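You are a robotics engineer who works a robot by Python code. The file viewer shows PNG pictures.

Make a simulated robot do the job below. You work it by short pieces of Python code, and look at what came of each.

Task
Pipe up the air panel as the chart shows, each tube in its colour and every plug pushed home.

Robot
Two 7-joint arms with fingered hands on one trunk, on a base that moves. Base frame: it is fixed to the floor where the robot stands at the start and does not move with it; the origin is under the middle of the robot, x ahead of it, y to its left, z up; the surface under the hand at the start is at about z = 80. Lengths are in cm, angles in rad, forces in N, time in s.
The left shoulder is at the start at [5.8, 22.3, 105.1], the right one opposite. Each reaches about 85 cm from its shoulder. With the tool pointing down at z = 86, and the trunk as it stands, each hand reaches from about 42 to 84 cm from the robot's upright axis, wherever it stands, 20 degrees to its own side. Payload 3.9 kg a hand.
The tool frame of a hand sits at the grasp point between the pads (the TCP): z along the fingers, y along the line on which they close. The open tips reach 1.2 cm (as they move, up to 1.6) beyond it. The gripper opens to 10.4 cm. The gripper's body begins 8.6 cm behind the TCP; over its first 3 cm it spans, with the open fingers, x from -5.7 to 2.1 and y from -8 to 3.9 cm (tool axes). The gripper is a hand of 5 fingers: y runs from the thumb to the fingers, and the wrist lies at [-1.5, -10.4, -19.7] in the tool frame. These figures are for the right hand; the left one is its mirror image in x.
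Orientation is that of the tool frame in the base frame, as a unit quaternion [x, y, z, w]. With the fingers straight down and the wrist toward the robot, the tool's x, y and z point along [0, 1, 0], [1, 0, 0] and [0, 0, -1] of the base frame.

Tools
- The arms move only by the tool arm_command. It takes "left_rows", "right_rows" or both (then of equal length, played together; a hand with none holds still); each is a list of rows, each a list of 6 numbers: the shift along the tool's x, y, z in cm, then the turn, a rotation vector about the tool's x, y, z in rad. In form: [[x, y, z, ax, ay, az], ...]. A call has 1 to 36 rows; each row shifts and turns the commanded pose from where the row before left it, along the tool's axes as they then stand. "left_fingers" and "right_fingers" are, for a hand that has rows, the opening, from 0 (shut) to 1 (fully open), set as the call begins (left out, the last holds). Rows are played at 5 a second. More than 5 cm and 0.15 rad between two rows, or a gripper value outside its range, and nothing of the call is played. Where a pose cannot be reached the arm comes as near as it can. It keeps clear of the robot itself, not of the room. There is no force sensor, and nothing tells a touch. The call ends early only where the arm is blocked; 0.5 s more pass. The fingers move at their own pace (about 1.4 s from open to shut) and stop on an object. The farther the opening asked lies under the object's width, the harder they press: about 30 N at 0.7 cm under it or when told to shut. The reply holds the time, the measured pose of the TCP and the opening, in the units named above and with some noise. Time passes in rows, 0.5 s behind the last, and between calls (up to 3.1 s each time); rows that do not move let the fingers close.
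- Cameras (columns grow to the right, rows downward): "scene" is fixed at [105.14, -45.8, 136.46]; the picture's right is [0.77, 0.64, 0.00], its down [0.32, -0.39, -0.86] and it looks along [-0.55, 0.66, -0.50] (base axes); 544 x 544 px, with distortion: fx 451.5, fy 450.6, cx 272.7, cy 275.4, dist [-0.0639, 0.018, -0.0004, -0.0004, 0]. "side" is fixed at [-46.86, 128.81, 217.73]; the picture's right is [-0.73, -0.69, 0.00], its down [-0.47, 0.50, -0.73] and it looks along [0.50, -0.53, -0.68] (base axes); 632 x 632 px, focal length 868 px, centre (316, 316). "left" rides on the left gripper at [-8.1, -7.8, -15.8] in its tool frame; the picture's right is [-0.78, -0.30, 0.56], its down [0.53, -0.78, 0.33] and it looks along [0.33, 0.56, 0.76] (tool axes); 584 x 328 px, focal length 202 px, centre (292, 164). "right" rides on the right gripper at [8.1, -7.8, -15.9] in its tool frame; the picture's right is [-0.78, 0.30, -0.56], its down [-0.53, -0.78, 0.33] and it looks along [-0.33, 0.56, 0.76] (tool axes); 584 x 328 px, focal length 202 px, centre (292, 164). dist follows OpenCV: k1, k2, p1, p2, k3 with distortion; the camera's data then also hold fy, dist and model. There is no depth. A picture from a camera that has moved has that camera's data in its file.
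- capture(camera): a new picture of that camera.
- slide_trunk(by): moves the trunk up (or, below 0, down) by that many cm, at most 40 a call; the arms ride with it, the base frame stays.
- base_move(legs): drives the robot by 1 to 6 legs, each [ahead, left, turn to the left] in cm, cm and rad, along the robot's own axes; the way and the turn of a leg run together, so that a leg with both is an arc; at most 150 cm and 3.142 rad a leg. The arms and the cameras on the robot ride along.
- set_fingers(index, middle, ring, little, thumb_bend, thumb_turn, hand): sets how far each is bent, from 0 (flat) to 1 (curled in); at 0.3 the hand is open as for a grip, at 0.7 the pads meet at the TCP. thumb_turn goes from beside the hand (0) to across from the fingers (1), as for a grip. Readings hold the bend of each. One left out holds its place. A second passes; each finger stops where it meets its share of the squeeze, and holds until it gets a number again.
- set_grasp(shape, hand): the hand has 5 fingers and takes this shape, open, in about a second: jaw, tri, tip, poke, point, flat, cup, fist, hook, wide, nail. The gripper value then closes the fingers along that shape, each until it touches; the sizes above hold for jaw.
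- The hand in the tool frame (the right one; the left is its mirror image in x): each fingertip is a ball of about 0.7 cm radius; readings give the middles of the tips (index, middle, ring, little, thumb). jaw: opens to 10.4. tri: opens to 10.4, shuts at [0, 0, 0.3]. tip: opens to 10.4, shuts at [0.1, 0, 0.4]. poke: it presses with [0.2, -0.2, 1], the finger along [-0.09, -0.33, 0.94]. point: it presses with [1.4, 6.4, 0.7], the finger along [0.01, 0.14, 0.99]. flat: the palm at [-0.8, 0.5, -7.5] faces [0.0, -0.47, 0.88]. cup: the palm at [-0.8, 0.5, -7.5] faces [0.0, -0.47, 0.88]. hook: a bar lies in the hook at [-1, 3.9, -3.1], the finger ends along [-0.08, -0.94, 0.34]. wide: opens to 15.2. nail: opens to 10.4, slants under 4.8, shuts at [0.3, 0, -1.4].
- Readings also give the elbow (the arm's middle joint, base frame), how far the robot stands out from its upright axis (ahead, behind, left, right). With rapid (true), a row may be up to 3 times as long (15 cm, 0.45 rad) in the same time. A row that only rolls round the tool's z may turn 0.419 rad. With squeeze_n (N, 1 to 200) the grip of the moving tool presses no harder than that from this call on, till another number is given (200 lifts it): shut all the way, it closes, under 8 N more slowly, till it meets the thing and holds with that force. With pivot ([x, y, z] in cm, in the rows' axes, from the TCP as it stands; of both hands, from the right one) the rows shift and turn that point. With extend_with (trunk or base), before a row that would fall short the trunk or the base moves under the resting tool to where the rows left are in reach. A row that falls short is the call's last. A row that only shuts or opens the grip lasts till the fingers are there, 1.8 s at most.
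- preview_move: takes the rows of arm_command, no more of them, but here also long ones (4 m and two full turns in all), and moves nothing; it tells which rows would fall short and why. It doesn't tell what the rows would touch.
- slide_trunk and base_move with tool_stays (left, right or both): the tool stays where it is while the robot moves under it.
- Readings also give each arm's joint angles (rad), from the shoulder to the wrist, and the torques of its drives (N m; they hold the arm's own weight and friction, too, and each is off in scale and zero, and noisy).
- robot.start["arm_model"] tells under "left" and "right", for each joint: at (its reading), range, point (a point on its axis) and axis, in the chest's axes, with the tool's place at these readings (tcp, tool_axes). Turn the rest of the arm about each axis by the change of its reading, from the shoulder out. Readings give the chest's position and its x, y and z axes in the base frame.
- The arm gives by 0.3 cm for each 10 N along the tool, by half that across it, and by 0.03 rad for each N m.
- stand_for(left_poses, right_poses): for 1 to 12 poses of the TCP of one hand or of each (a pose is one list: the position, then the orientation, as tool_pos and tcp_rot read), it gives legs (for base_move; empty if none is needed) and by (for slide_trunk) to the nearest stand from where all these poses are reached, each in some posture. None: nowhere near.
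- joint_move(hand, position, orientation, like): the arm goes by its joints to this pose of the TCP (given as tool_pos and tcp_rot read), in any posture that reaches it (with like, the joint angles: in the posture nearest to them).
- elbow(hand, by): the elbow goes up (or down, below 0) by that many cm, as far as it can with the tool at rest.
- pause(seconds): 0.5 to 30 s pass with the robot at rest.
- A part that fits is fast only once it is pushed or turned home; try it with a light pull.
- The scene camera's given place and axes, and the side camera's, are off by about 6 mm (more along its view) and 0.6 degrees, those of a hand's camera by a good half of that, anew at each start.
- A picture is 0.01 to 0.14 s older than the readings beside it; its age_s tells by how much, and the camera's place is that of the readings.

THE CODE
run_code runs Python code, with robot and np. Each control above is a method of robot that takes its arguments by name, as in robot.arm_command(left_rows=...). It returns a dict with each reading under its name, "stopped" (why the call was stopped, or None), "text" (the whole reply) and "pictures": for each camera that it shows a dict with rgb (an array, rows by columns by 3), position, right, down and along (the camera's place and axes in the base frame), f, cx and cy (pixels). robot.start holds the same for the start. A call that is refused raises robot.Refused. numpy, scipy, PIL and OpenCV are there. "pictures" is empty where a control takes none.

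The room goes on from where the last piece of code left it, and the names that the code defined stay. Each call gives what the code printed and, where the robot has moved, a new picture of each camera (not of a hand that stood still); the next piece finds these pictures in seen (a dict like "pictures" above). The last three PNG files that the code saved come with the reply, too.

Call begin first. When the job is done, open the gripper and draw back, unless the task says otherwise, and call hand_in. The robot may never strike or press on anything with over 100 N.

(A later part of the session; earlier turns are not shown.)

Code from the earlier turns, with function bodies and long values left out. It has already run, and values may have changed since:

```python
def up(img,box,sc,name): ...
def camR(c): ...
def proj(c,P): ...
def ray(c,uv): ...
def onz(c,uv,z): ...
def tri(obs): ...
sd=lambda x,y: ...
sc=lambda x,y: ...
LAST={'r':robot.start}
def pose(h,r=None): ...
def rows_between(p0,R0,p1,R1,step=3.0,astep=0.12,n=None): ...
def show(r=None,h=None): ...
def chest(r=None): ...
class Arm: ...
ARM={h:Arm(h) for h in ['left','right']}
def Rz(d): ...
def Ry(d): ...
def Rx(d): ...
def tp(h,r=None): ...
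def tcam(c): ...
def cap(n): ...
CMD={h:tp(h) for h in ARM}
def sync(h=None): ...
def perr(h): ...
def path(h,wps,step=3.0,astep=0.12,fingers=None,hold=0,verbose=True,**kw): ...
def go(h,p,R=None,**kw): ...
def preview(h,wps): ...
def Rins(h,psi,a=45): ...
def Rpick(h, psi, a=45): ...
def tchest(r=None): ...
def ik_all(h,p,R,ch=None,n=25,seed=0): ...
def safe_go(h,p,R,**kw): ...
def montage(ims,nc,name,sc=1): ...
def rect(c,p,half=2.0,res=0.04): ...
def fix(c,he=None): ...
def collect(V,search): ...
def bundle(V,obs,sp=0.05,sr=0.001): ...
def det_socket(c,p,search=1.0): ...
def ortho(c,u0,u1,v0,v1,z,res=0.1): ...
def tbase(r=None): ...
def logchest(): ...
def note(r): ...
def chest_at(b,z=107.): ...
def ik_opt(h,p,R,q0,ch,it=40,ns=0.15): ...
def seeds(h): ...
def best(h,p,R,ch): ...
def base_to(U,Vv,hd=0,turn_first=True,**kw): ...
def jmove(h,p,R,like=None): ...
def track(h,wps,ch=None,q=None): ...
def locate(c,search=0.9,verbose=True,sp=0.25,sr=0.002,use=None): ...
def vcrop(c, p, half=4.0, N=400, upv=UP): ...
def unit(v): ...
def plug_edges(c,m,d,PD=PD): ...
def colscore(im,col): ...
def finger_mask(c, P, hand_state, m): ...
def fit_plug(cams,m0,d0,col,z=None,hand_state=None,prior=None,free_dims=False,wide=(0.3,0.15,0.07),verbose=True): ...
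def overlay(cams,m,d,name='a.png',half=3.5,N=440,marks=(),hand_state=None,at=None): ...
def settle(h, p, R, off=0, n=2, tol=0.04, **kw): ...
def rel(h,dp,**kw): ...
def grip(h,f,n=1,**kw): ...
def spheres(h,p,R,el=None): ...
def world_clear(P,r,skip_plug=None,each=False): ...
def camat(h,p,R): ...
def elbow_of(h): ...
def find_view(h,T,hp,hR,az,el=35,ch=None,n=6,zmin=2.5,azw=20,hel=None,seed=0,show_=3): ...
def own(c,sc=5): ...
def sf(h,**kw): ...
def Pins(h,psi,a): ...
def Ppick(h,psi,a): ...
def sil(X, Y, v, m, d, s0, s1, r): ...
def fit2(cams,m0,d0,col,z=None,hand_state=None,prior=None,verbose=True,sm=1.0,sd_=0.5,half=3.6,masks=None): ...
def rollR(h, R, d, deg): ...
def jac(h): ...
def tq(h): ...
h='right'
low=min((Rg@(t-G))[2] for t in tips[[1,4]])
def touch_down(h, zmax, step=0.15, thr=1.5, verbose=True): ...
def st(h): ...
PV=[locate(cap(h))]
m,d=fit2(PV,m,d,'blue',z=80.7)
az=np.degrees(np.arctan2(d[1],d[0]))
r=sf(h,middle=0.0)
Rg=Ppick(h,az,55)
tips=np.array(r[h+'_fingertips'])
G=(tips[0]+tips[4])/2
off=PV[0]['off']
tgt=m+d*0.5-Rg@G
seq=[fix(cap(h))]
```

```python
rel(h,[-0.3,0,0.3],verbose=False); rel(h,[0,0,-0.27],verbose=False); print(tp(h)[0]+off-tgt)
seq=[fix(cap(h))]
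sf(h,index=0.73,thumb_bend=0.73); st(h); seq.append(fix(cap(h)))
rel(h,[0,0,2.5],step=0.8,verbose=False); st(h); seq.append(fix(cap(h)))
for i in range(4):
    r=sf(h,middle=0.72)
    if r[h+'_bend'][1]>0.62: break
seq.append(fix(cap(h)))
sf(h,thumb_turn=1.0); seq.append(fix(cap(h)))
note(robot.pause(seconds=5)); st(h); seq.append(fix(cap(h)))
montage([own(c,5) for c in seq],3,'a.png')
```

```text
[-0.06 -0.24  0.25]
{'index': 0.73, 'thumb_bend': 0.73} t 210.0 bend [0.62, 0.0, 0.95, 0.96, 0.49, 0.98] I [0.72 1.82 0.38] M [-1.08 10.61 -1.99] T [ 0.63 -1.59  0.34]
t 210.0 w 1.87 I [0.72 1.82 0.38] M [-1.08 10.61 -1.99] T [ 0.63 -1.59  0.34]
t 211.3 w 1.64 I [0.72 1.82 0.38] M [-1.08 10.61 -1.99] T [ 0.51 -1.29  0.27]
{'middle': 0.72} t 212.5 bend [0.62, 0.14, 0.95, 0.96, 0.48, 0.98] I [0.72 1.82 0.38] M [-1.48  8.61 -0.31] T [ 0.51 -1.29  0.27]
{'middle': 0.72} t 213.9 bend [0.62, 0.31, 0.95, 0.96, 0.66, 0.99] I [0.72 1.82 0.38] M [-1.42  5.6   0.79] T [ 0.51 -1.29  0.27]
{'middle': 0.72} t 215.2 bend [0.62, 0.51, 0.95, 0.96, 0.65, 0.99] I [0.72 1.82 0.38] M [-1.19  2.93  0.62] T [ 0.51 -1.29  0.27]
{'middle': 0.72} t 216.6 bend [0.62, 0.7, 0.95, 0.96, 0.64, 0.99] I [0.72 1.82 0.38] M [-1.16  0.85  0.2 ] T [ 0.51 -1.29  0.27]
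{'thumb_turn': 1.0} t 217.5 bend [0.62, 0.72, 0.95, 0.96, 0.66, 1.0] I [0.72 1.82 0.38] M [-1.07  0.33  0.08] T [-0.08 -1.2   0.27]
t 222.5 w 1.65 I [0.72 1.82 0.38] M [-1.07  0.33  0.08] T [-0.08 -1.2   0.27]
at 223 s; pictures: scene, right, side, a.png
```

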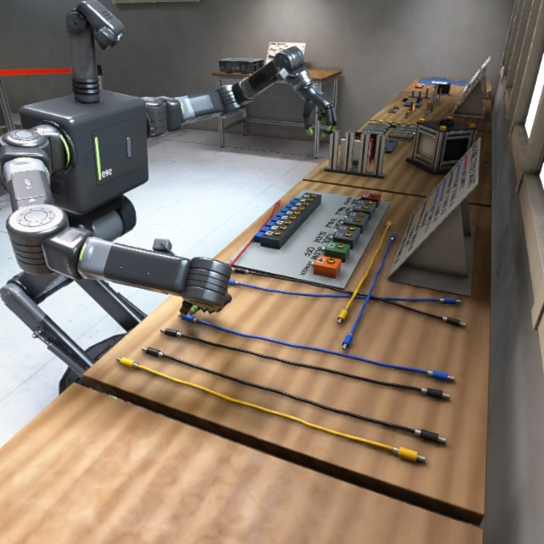

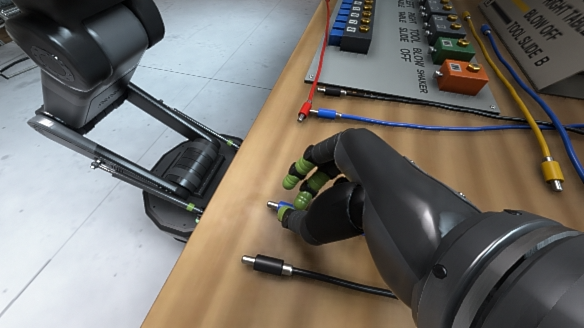

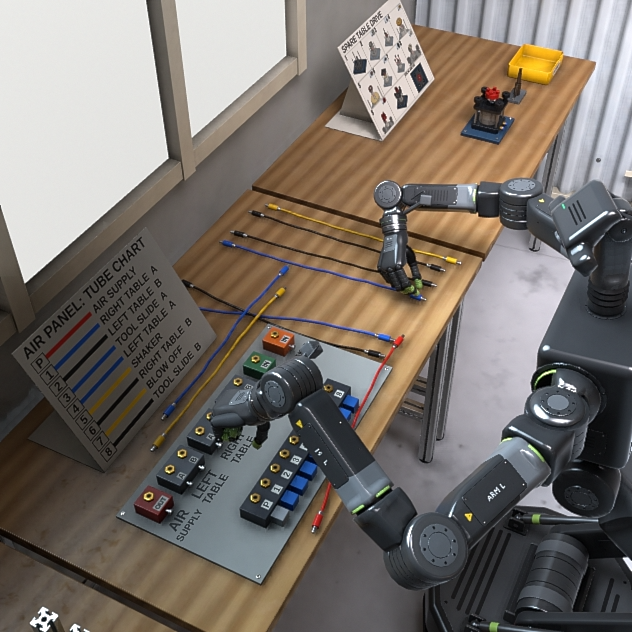

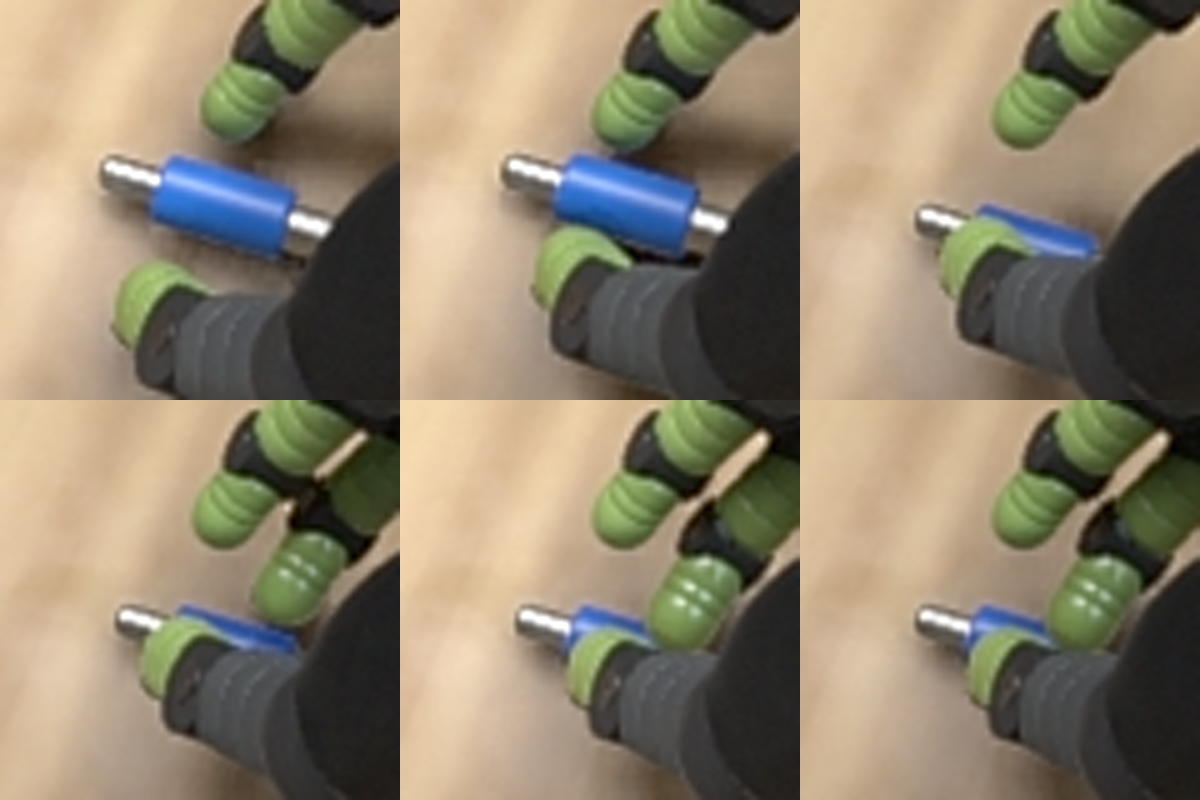

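```python
def sfq(h,**kw): return note(robot.set_fingers(hand=h,**kw))
def tipsof(h): return np.array(LAST['r'][h+'_fingertips'])
def sf_wait(h,n=6,tol=0.06,verbose=True,**kw):
    t0=tipsof(h); sfq(h,**kw)
    for i in range(n):
        t1=tipsof(h)
        if verbose: st(h)
        if np.abs(t1-t0).max()<tol and i>0: break
        t0=t1; note(robot.pause(seconds=0.6))
sf_wait(h,index=0.6,thumb_bend=0.6,thumb_turn=0.955,middle=0.0,n=8,verbose=False); st(h)
tips=tipsof(h); G=(tips[0]+tips[4])/2; tgt=m+d*0.55-Rg@G
settle(h,tp(h)[0]+off,Rg,off=off,n=1)
go(h,CMD[h][0]+(tgt+[0,0,0.9]-off-tp(h)[0])); settle(h,tgt+[0,0,0.9],Rg,off=off,n=1); rel(h,[0,0,-0.3],verbose=False)
touch_down(h,1.0); rel(h,[0,0,0.25],verbose=False); print(tp(h)[0]+off-tgt,tq(h))
seq=[fix(cap(h))]
sf_wait(h,index=0.73,thumb_bend=0.73); seq.append(fix(cap(h)))
montage([own(c,5) for c in seq],3,'a.png')
```

```text
t 228.6 w 2.66 I [0.65 2.03 0.43] M [-0.96 10.1  -1.55] T [ 0.58 -2.2   0.33]
right settled err [-0.01  0.04  0.01]
right at [ 41.67 -10.67  81.52] err [ 0.22 -0.07 -0.22] [-0.06 -0.11  0.1 ] w 2.66 q [ 1.43  0.72 -1.48  0.94  2.26 -1.74 -1.11]
right settled err [0.14 0.18 0.17]
  z 81.06 cmd 81.27 F 0.4
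  z 81.03 cmd 81.12 F 0.4
  z 80.83 cmd 80.97 F 1.0
  z 80.79 cmd 80.82 F 3.3
[0.05 0.13 0.6 ] [16.7   2.41  5.71  0.64  0.89 -0.36 -0.02]
t 236.6 w 0.45 I [0.76 1.96 0.54] M [-0.96 10.1  -1.55] T [ 0.88  0.08 -0.12]
t 237.2 w 0.45 I [0.76 1.96 0.54] M [-0.96 10.1  -1.55] T [ 0.88  0.08 -0.12]
at 237 s; pictures: scene, right, side, a.png
```

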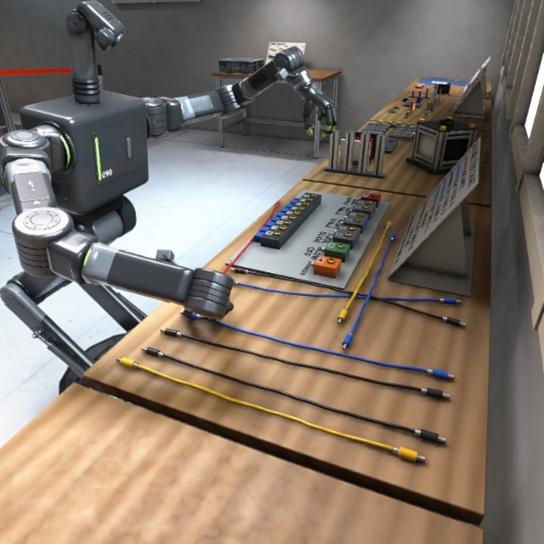

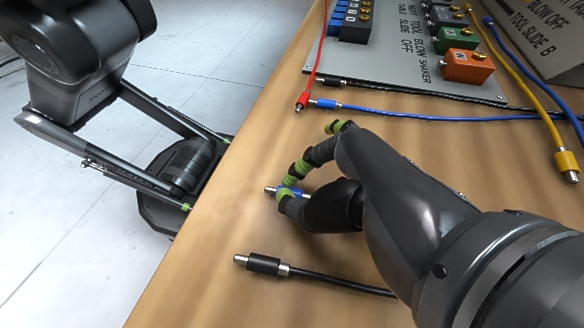

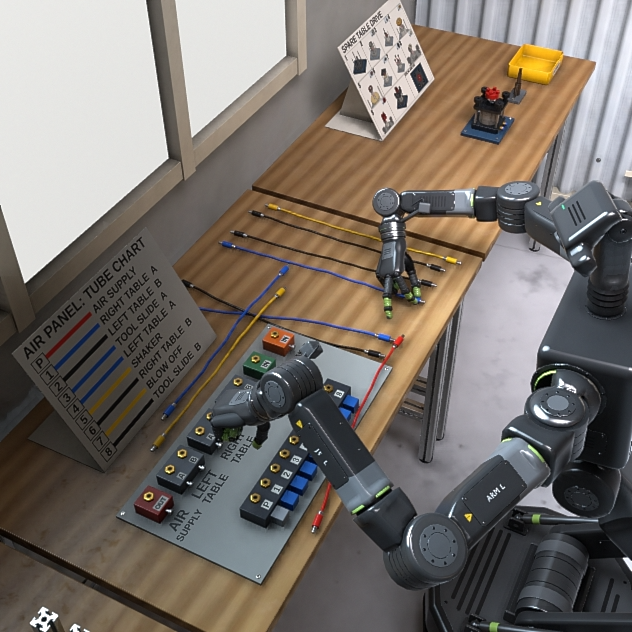

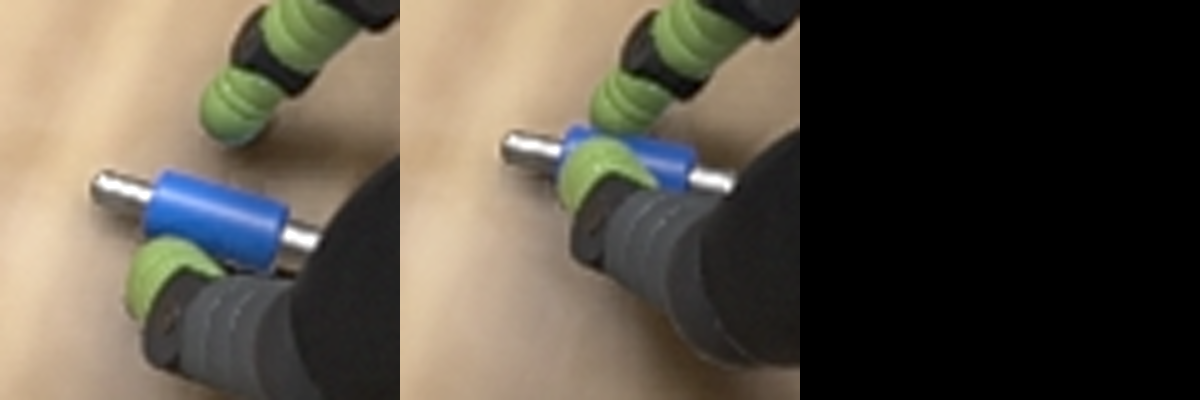

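```python
print(LAST['r']['right_bend'])
sf_wait(h,index=0.58,thumb_bend=0.58,n=3); rel(h,[0,0,4],verbose=False); st(h)
print('close both'); sf_wait(h,index=0.68,thumb_bend=0.68,n=4)
print('open both'); sf_wait(h,index=0.6,thumb_bend=0.6,n=4)
print('close both .73'); sf_wait(h,index=0.73,thumb_bend=0.73,n=4)
print('open both'); sf_wait(h,index=0.6,thumb_bend=0.6,n=4)
print('index'); sf_wait(h,index=0.655,n=4)
print('open both'); sf_wait(h,index=0.6,thumb_bend=0.6,n=4)
print(LAST['r']['text'])
```

```text
[0.59, 0.04, 0.95, 0.96, 0.77, 0.98]
t 238.3 w 3.31 I [0.56 2.41 0.37] M [-0.96 10.1  -1.55] T [ 0.69 -2.45  0.27]
t 238.9 w 3.49 I [0.56 2.41 0.37] M [-0.96 10.1  -1.55] T [ 0.52 -2.56  0.42]
t 239.5 w 3.49 I [0.56 2.41 0.37] M [-0.96 10.1  -1.55] T [ 0.52 -2.56  0.42]
t 240.3 w 3.49 I [0.56 2.41 0.37] M [-0.96 10.1  -1.55] T [ 0.52 -2.56  0.42]
close both
t 241.6 w 0.76 I [0.7  1.37 0.38] M [-0.96 10.1  -1.55] T [ 0.58 -0.93  0.19]
t 242.2 w 0.35 I [0.58 0.98 0.39] M [-0.96 10.1  -1.55] T [ 0.58 -0.93  0.19]
t 242.8 w 0.29 I [0.7  0.95 0.44] M [-0.96 10.1  -1.55] T [ 0.58 -0.93  0.19]
t 243.4 w 0.29 I [0.7  0.95 0.44] M [-0.96 10.1  -1.55] T [ 0.58 -0.93  0.19]
open both
t 244.6 w 2.56 I [0.64 1.89 0.34] M [-0.96 10.1  -1.55] T [ 0.6  -2.19  0.28]
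t 245.2 w 2.62 I [0.64 1.89 0.34] M [-0.96 10.1  -1.55] T [ 0.6  -2.19  0.28]
close both .73
t 246.5 w 0.02 I [0.56 0.9  0.28] M [-0.96 10.1  -1.55] T [ 0.64 -0.27 -0.01]
t 247.1 w 0.02 I [0.67 0.77 0.27] M [-0.96 10.1  -1.55] T [ 0.54 -0.28  0.16]
t 247.7 w 0.02 I [0.56 0.72 0.18] M [-0.96 10.1  -1.55] T [ 0.62 -0.44  0.05]
t 248.3 w 0.02 I [0.56 0.72 0.18] M [-0.96 10.1  -1.55] T [ 0.62 -0.44  0.05]
open both
t 249.5 w 2.57 I [0.59 1.99 0.36] M [-0.96 10.1  -1.55] T [ 0.61 -2.14  0.29]
t 250.1 w 2.64 I [0.59 1.99 0.36] M [-0.96 10.1  -1.55] T [ 0.61 -2.14  0.29]
index
t 251.0 w 2.02 I [0.65 1.32 0.42] M [-0.96 10.1  -1.55] T [ 0.61 -2.14  0.29]
t 251.6 w 1.96 I [0.65 1.32 0.42] M [-0.96 10.1  -1.55] T [ 0.61 -2.14  0.29]
open both
t 252.5 w 2.6 I [0.62 2.06 0.36] M [-0.96 10.1  -1.55] T [ 0.61 -2.14  0.29]
t 253.1 w 2.62 I [0.62 2.06 0.36] M [-0.96 10.1  -1.55] T [ 0.61 -2.14  0.29]
t: 253.1
left_tool_pos: [26.21, 70.25, 103.76]
left_tcp_rot: [0.599, 0.801, -0.002, 0.002]
left_width: 3.16
left_shape: tri
left_bend: [0.58, 0.58, 0.95, 0.96, 0.58, 1.0]
left_fingertips: [[-0.73, 2.24, 0.42], [0.9, 2.29, 0.38], [2.55, -0.65, -5.49], [3.55, -0.78, -6.21], [-0.05, -2.39, 0.34]]
left_joint angles: [1.616, 1.321, -1.007, 1.703, 1.389, -1.457, 0.351]
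left_joint torques: [9.92, 1.11, 7.09, -0.01, -0.18, 0.71, -0.03]
left_elbow: [-10.97, 69.55, 109.48]
right_tool_pos: [42.65, 1.59, 84.93]
right_tcp_rot: [-0.119, 0.947, -0.037, -0.296]
right_width: 2.62
right_shape: fingers
right_bend: [0.6, 0.04, 0.95, 0.96, 0.5, 0.97]
right_fingertips: [[0.62, 2.06, 0.36], [-0.96, 10.1, -1.55], [-2.48, -0.72, -5.47], [-3.56, -0.77, -6.14], [0.61, -2.14, 0.29]]
right_joint angles: [1.473, 0.745, -1.445, 1.0, 2.251, -1.77, -1.035]
right_joint torques: [16.38, 1.62, 5.9, 0.47, 0.88, -0.24, -0.04]
right_elbow: [30.33, -18.78, 103.95]
trunk travel left (down, up): [-21.1, 18.1]
robot x, y, heading: [-9.5, 14.0, 0.28]
stands out: [64.3, 41.0, 60.3, 49.7]
chest position: [-9.07, 14.35, 109.4]
chest axes: [[0.9534, 0.277, -0.1194], [-0.2791, 0.9603, -0.0007], [0.1145, 0.034, 0.9928]]
at 253 s; pictures: scene, right, side
```

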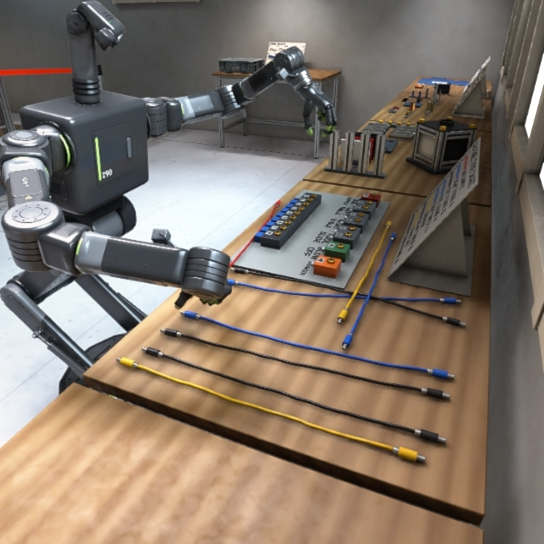

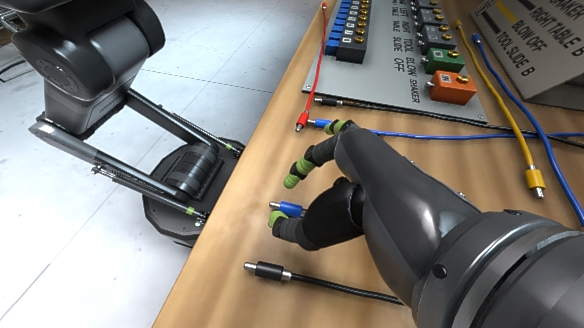

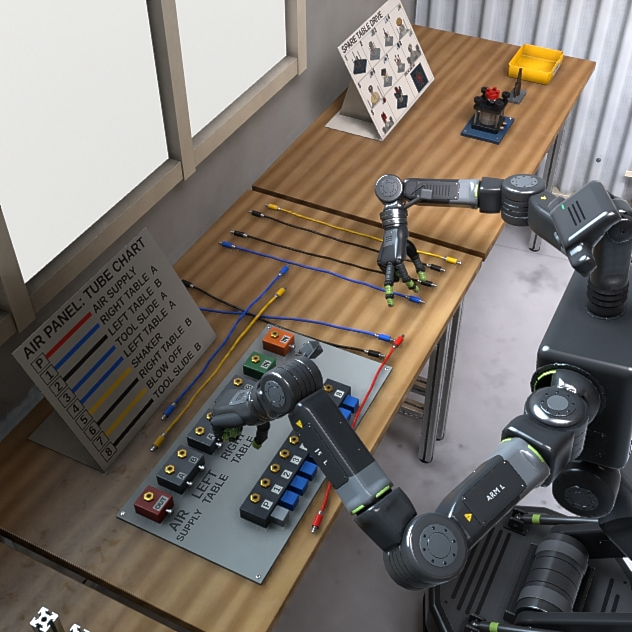

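```python
go(h,[46,-9,88],Ppick('right',180,85),hold=1,verbose=False); PV=[locate(cap(h))]
m,d=fit2(PV,m+[0,0.7,0],d,'blue',z=80.7); m,d=fit2(PV,m,d,'blue',z=80.7); az=np.degrees(np.arctan2(d[1],d[0]))
sf_wait(h,index=0.655,thumb_bend=0.58,thumb_turn=0.955,middle=0.0,verbose=False); st(h)
Rg=rollR(h,Ppick(h,az,55),d,-1); tips=tipsof(h); G=tips[0]-[0,1.85,0]
print([(Rg@(t-G))[2].round(2) for t in tips])
tgt=m+d*0.55-Rg@G
go(h,tgt+[0,0,3]-off,Rg); settle(h,tgt+[0,0,3],Rg,off=off,n=1); rel(h,[0,0,-2]); print(tp(h)[0]+off-tgt)
rel(h,[0,0,-0.3],verbose=False); touch_down(h,1.0,step=0.1,thr=1.0); print(tp(h)[0]+off-tgt); st(h)
seq=[fix(cap(h))]
sf_wait(h,thumb_bend=0.73); seq.append(fix(cap(h)))
rel(h,[0,0,2.5],step=0.8,verbose=False); st(h); seq.append(fix(cap(h)))
montage([own(c,5) for c in seq],3,'a.png')
```

```text
right locate n 5 rms 0.08 true-read at tcp [ 0.03 -0.   -0.07] rot [-0.11  0.02 -0.09]
plug m [41.23 -9.5  80.7 ] d [-1.0, -0.016, 0.0] az -179.1 rms 0.115
plug m [41.24 -9.5  80.7 ] d [-1.0, -0.005, 0.0] az -179.7 rms 0.112
t 256.0 w 2.42 I [0.55 1.32 0.36] M [-0.96 10.1  -1.55] T [ 0.6  -2.62  0.25]
[np.float64(-0.03), np.float64(0.51), np.float64(3.04), np.float64(2.97), np.float64(0.16)]
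right at [41.81 -9.08 83.37] err [ 0.27 -0.11 -0.24] [ 0.15  0.05 -0.24] w 2.42 q [ 1.46  0.7  -1.47  0.98  2.23 -1.76 -1.06]
right settled err [-0.21  0.06  0.13]
right at [41.46 -8.93 81.69] err [ 0.19 -0.06 -0.16] [-0.24 -0.25  0.3 ] w 2.42 q [ 1.45  0.69 -1.51  0.97  2.24 -1.73 -1.09]
[-0.07  0.05  1.08]
  z 81.35 cmd 81.45 F -0.3
  z 81.18 cmd 81.35 F -0.3
  z 81.17 cmd 81.25 F -0.7
  z 81.04 cmd 81.15 F -0.3
  z 80.97 cmd 81.05 F -0.4
  z 80.97 cmd 80.95 F 1.5
[0.08 0.   0.36]
t 262.2 w 2.42 I [0.61 1.37 0.39] M [-0.96 10.1  -1.55] T [ 0.6  -2.62  0.25]
t 263.6 w 0.8 I [0.51 1.64 0.51] M [-0.96 10.1  -1.55] T [ 0.67 -0.61  0.19]
t 264.2 w 0.79 I [0.51 1.64 0.51] M [-0.96 10.1  -1.55] T [ 0.67 -0.61  0.19]
t 265.5 w 0.89 I [0.53 2.1  0.66] M [-0.96 10.1  -1.55] T [ 0.61 -0.43  0.2 ]
at 266 s; pictures: scene, right, side, a.png
```

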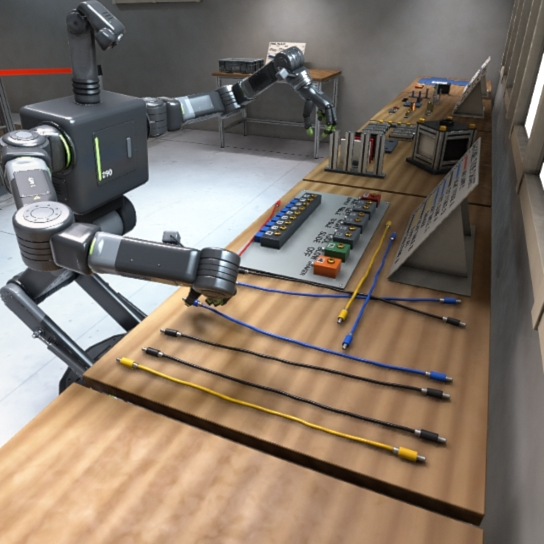

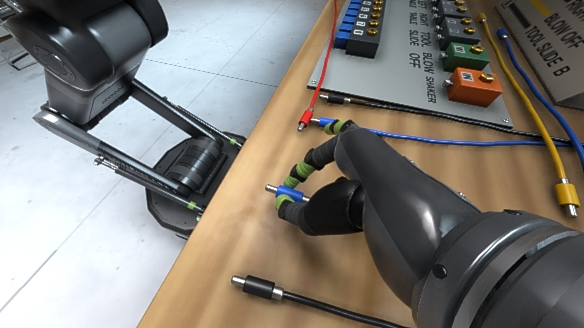

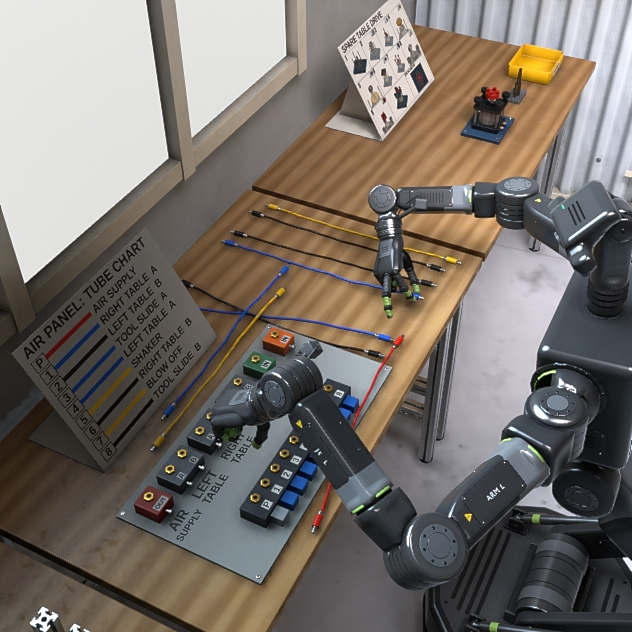

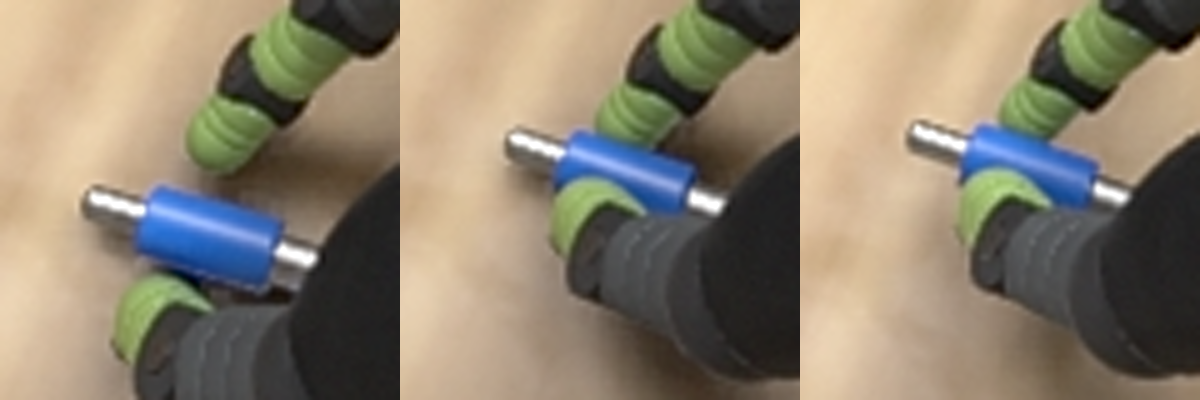

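```python
seq=[fix(cap(h))]; st(h)
sf_wait(h,middle=0.68,n=10); seq.append(fix(cap(h)))
sf_wait(h,thumb_turn=1.0); seq.append(fix(cap(h)))
note(robot.pause(seconds=5)); st(h); seq.append(fix(cap(h)))
montage([own(c,5) for c in seq],4,'a.png')
```

```text
t 265.5 w 0.89 I [0.53 2.1  0.66] M [-0.96 10.1  -1.55] T [ 0.61 -0.43  0.2 ]
t 267.8 w 0.8 I [0.39 1.79 0.58] M [-1.4   7.94 -0.07] T [ 0.77 -0.51  0.08]
t 268.5 w 0.42 I [0.38 1.77 0.64] M [-1.35  6.28  0.62] T [ 0.76 -0.09 -0.08]
t 269.1 w 0.53 I [0.38 1.77 0.64] M [-1.31  4.99  0.75] T [ 0.71 -0.15 -0.02]
t 269.7 w 0.53 I [0.38 1.77 0.64] M [-1.2   3.57  0.79] T [ 0.6  -0.32  0.07]
t 270.3 w 0.6 I [0.38 1.77 0.64] M [-1.17  2.39  0.6 ] T [ 0.6  -0.32  0.07]
t 270.9 w 0.6 I [0.38 1.77 0.64] M [-1.07  1.55  0.53] T [ 0.6  -0.32  0.07]
t 271.5 w 0.6 I [0.38 1.77 0.64] M [-1.15  0.95  0.37] T [ 0.6  -0.32  0.07]
t 272.1 w 0.6 I [0.38 1.77 0.64] M [-1.15  0.95  0.37] T [ 0.6  -0.32  0.07]
t 273.0 w 0.52 I [0.38 1.77 0.64] M [-1.15  0.95  0.37] T [ 0.09 -0.28  0.11]
t 273.6 w 0.52 I [0.38 1.77 0.64] M [-1.15  0.95  0.37] T [ 0.09 -0.28  0.11]
t 278.6 w 0.52 I [0.38 1.77 0.64] M [-1.15  0.95  0.37] T [ 0.09 -0.28  0.11]
at 279 s; pictures: scene, right, side, a.png
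```

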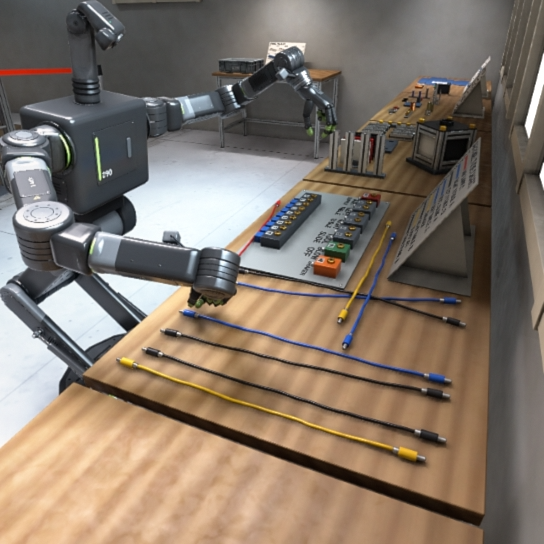

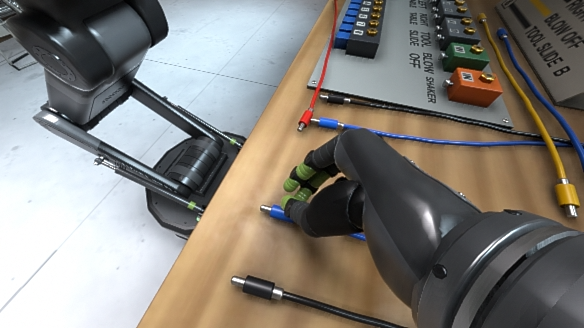

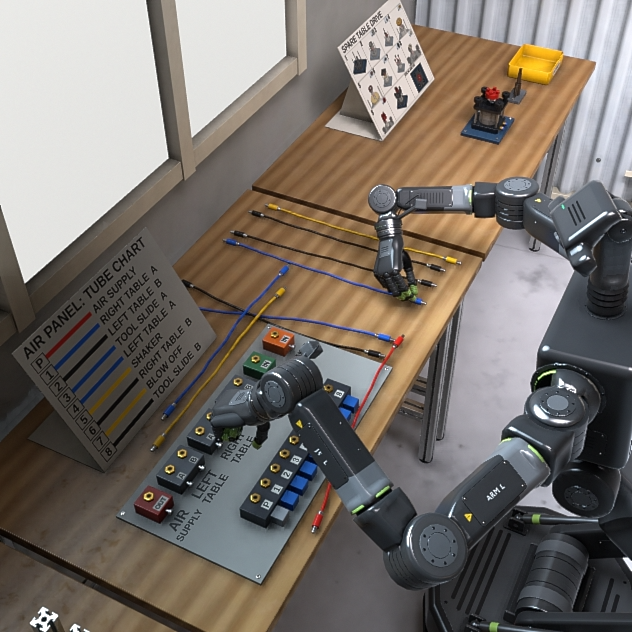

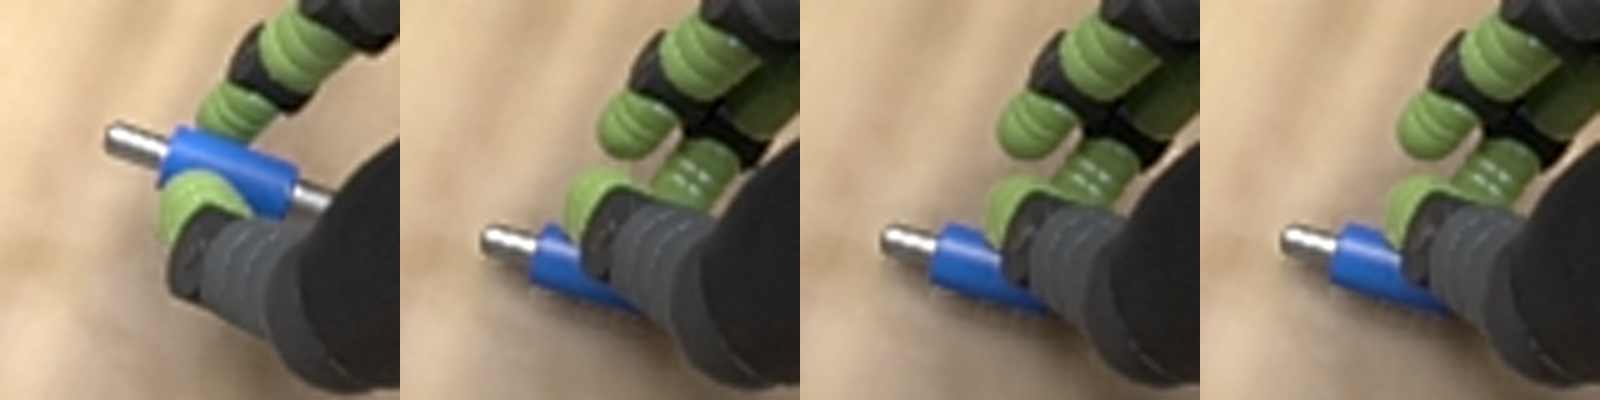

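```python
def measure_table(h,m,d,col,a=85):
    az=np.degrees(np.arctan2(d[1],d[0])); go(h,np.array(m)-4.5*np.array(d)+[0,0,7.3],Ppick(h,az,a),hold=1,verbose=False); c=locate(cap(h),verbose=False)
    m,d=fit2([c],m,d,col,z=80.7,verbose=False); m,d=fit2([c],m,d,col,z=80.7); return m,d,c
sfq(h,index=0.655,thumb_bend=0.58,thumb_turn=0.955,middle=0.0)
m,d,c=measure_table(h,m,d,'blue'); az=np.degrees(np.arctan2(d[1],d[0]))
sf_wait(h,index=0.655,thumb_bend=0.58,thumb_turn=0.955,middle=0.08,verbose=False); st(h)
Rg=rollR(h,Ppick(h,az,55),d,0); tips=tipsof(h); G=tips[0]-[0,1.85,0]
print([(Rg@(t-G))[2].round(2) for t in tips])
tgt=m+d*0.55-Rg@G
go(h,tgt+[0,0,3]-off,Rg); settle(h,tgt+[0,0,3],Rg,off=off,n=1); rel(h,[0,0,-2]); print(tp(h)[0]+off-tgt)
rel(h,[0,0,-0.3],verbose=False); touch_down(h,1.0,step=0.1,thr=1.5); print(tp(h)[0]+off-tgt); st(h)
seq=[fix(cap(h))]
sfq(h,thumb_bend=0.67); st(h); sf_wait(h,thumb_bend=0.8,index=0.8,n=3); seq.append(fix(cap(h)))
rel(h,[0,0,2.5],step=0.8,verbose=False); st(h); seq.append(fix(cap(h)))
sf_wait(h,middle=0.8,n=10); seq.append(fix(cap(h)))
sf_wait(h,thumb_turn=1.0); seq.append(fix(cap(h)))
note(robot.pause(seconds=5)); st(h); seq.append(fix(cap(h)))
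montage([own(c,5) for c in seq],3,'a.png')
```

```text
plug m [40.67 -9.22 80.7 ] d [-0.999, -0.039, 0.0] az -177.8 rms 0.113
t 284.2 w 2.74 I [0.59 1.61 0.55] M [-1.09  9.44 -0.93] T [ 0.59 -2.64  0.29]
[np.float64(-0.0), np.float64(0.25), np.float64(3.17), np.float64(3.1), np.float64(0.21)]
right at [41.25 -8.98 83.55] err [ 0.14 -0.   -0.2 ] [ 0.12 -0.09  0.17] w 2.74 q [ 1.47  0.7  -1.48  0.98  2.25 -1.77 -1.09]
right settled err [-0.05 -0.09  0.16]
right at [41.17 -8.99 81.85] err [ 0.2  -0.01 -0.1 ] [ 0.18 -0.1  -0.25] w 2.74 q [ 1.44  0.69 -1.48  0.97  2.23 -1.75 -1.11]
[ 0.06 -0.01  1.1 ]
  z 81.33 cmd 81.55 F -0.7
  z 81.41 cmd 81.45 F -0.3
  z 81.15 cmd 81.35 F -0.4
  z 81.13 cmd 81.25 F -0.3
  z 81.04 cmd 81.15 F -0.7
  z 81.1 cmd 81.05 F -0.5
  z 80.94 cmd 80.95 F 2.1
[ 0.03 -0.05  0.19]
t 291.0 w 2.76 I [0.61 1.69 0.53] M [-1.09  9.44 -0.93] T [ 0.59 -2.64  0.29]
t 292.4 w 1.52 I [0.61 1.69 0.53] M [-1.09  9.44 -0.93] T [ 0.6  -1.22  0.22]
t 293.7 w 0.86 I [0.8  1.88 0.51] M [-1.09  9.44 -0.93] T [ 0.86 -0.42  0.14]
t 294.6 w 0.87 I [0.66 1.91 0.57] M [-1.09  9.44 -0.93] T [ 0.86 -0.42  0.14]
t 295.1 w 0.86 I [0.66 1.91 0.57] M [-1.09  9.44 -0.93] T [ 0.86 -0.42  0.14]
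t 296.3 w 0.86 I [0.66 1.91 0.57] M [-1.09  9.44 -0.93] T [ 0.86 -0.42  0.14]
t 297.9 w 0.86 I [0.76 1.82 0.48] M [-1.26  6.88  0.49] T [ 0.84 -0.48  0.1 ]
t 298.6 w 0.86 I [0.76 1.82 0.48] M [-1.33  6.66  0.49] T [ 0.81 -0.41  0.22]
t 299.3 w 0.86 I [0.76 1.82 0.48] M [-1.33  6.66  0.49] T [ 0.81 -0.41  0.22]
t 300.4 w 0.82 I [0.76 1.82 0.48] M [-1.28  5.18  0.82] T [ 0.28 -0.35  0.1 ]
t 301.1 w 0.82 I [0.76 1.82 0.48] M [-1.28  5.18  0.82] T [ 0.28 -0.35  0.1 ]
t 306.1 w 0.82 I [0.76 1.82 0.48] M [-1.28  5.18  0.82] T [ 0.28 -0.35  0.1 ]
at 306 s; pictures: scene, side, a.png
```

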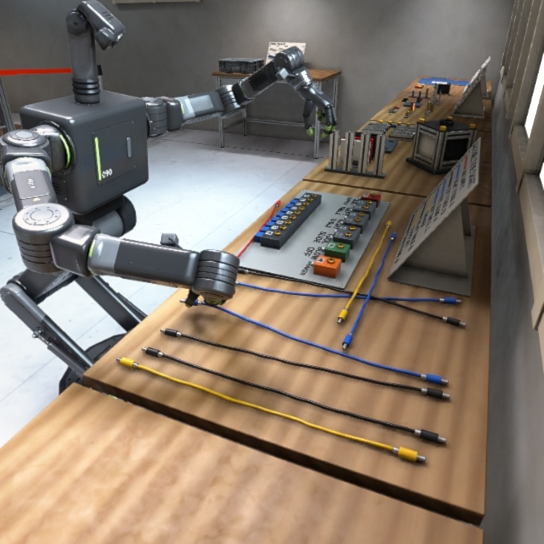

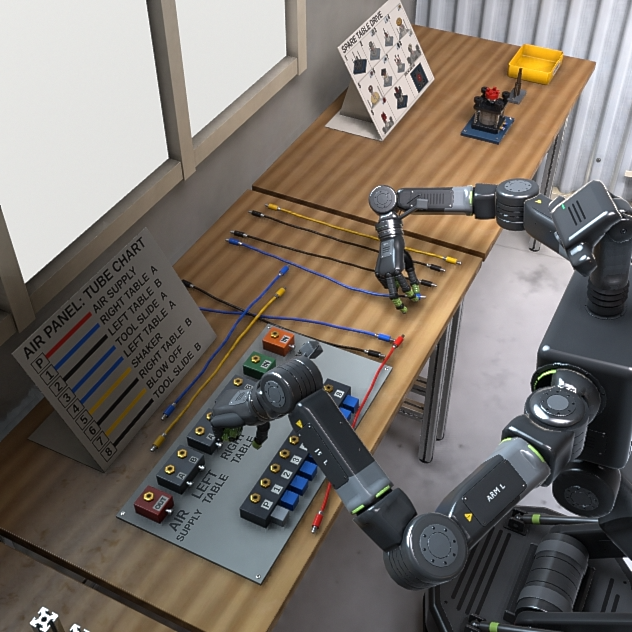

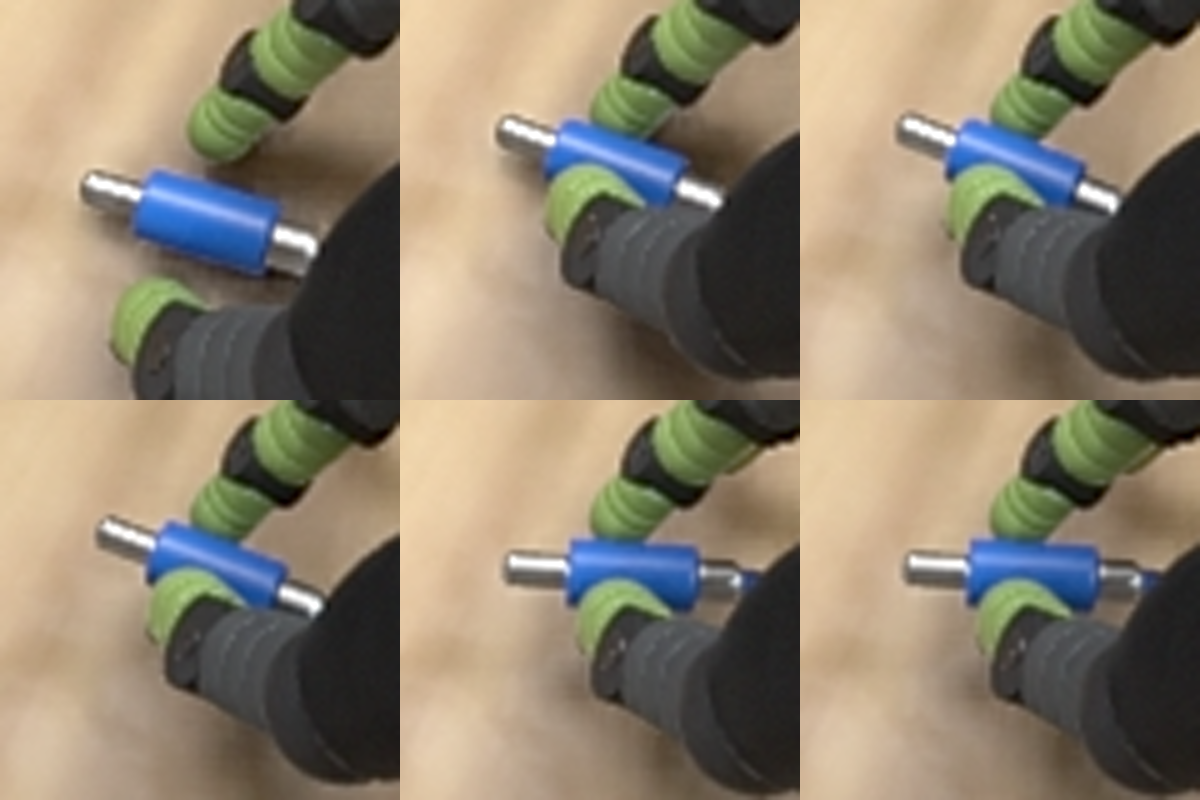

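```python
seq=[]
for i in range(6):
    y0=tipsof(h)[1][1]; sfq(h,middle=0.8); st(h); seq.append(fix(cap(h)))
    if y0-tipsof(h)[1][1]<0.1: break
note(robot.pause(seconds=3)); st(h); seq.append(fix(cap(h)))
montage([own(c,5) for c in seq],3,'a.png')
```

```text
t 307.2 w 0.78 I [0.74 1.87 0.47] M [-1.28  3.17  0.69] T [ 0.1  -0.39  0.17]
t 308.2 w 0.77 I [0.67 1.73 0.53] M [-1.06  2.1   0.43] T [ 0.14 -0.43  0.27]
t 309.3 w 0.73 I [0.73 1.63 0.5 ] M [-1.22  1.89  0.54] T [ 0.16 -0.54  0.21]
t 310.3 w 0.72 I [0.73 1.63 0.5 ] M [-1.14  1.75  0.41] T [ 0.19 -0.58  0.21]
t 311.3 w 0.72 I [0.73 1.63 0.5 ] M [-1.09  1.85  0.41] T [ 0.19 -0.58  0.21]
t 314.4 w 0.72 I [0.73 1.63 0.5 ] M [-1.09  1.85  0.41] T [ 0.15 -0.6   0.19]
at 314 s; pictures: scene, side, a.png
```

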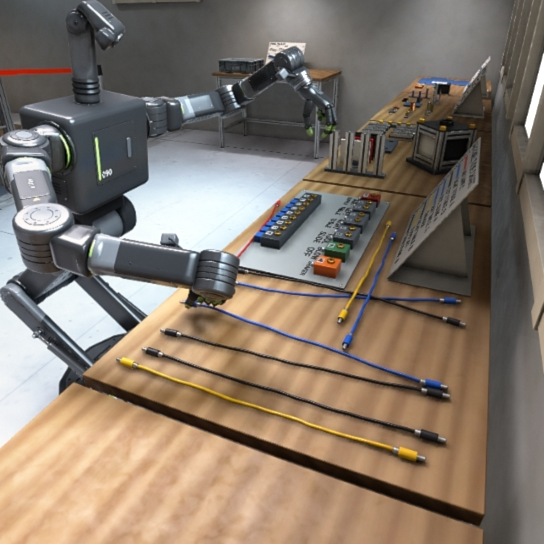

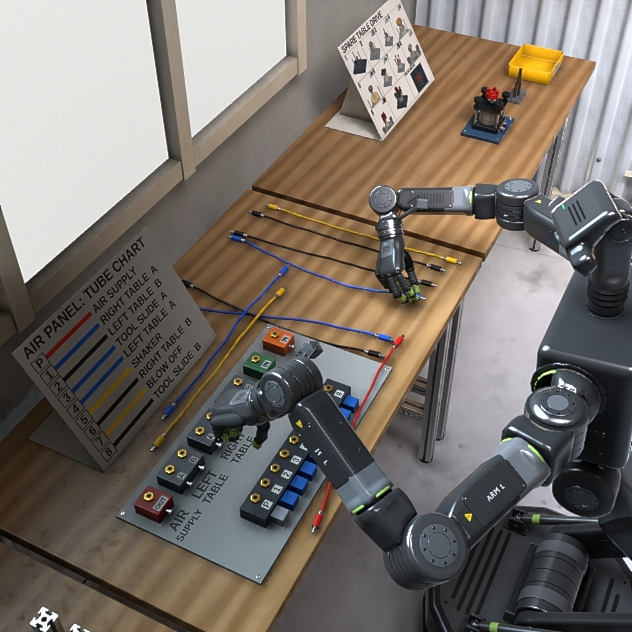

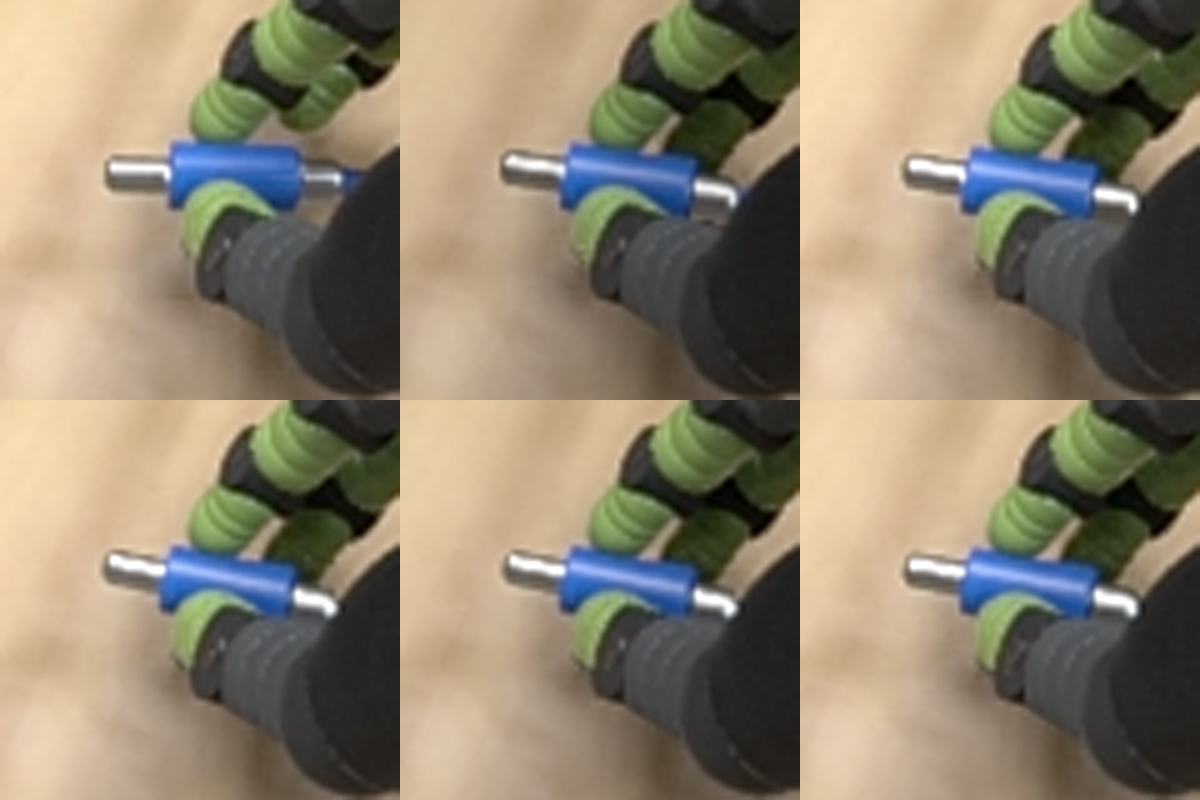

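```python
seq=[fix(cap(h))]
grip(h,0.0,3,squeeze_n=15); st(h); seq.append(fix(cap(h))); print(LAST['r']['right_shape'])
note(robot.pause(seconds=4)); st(h); seq.append(fix(cap(h)))
montage([own(c,5) for c in seq],3,'a.png')
```

```text
right width 0.0 tips [0.97, 0.66, 0.36] [-0.06, -0.35, 0.31] err [ 0.14 -0.1  -0.1 ]
t 315.8 w 0.0 I [0.97 0.66 0.36] M [-0.88  0.71  0.35] T [-0.06 -0.35  0.31]
tri
t 319.8 w 0.0 I [0.76 0.39 0.39] M [-0.93  0.53  0.31] T [ 0.01 -0.16  0.25]
at 320 s; pictures: scene, right, side, a.png
```

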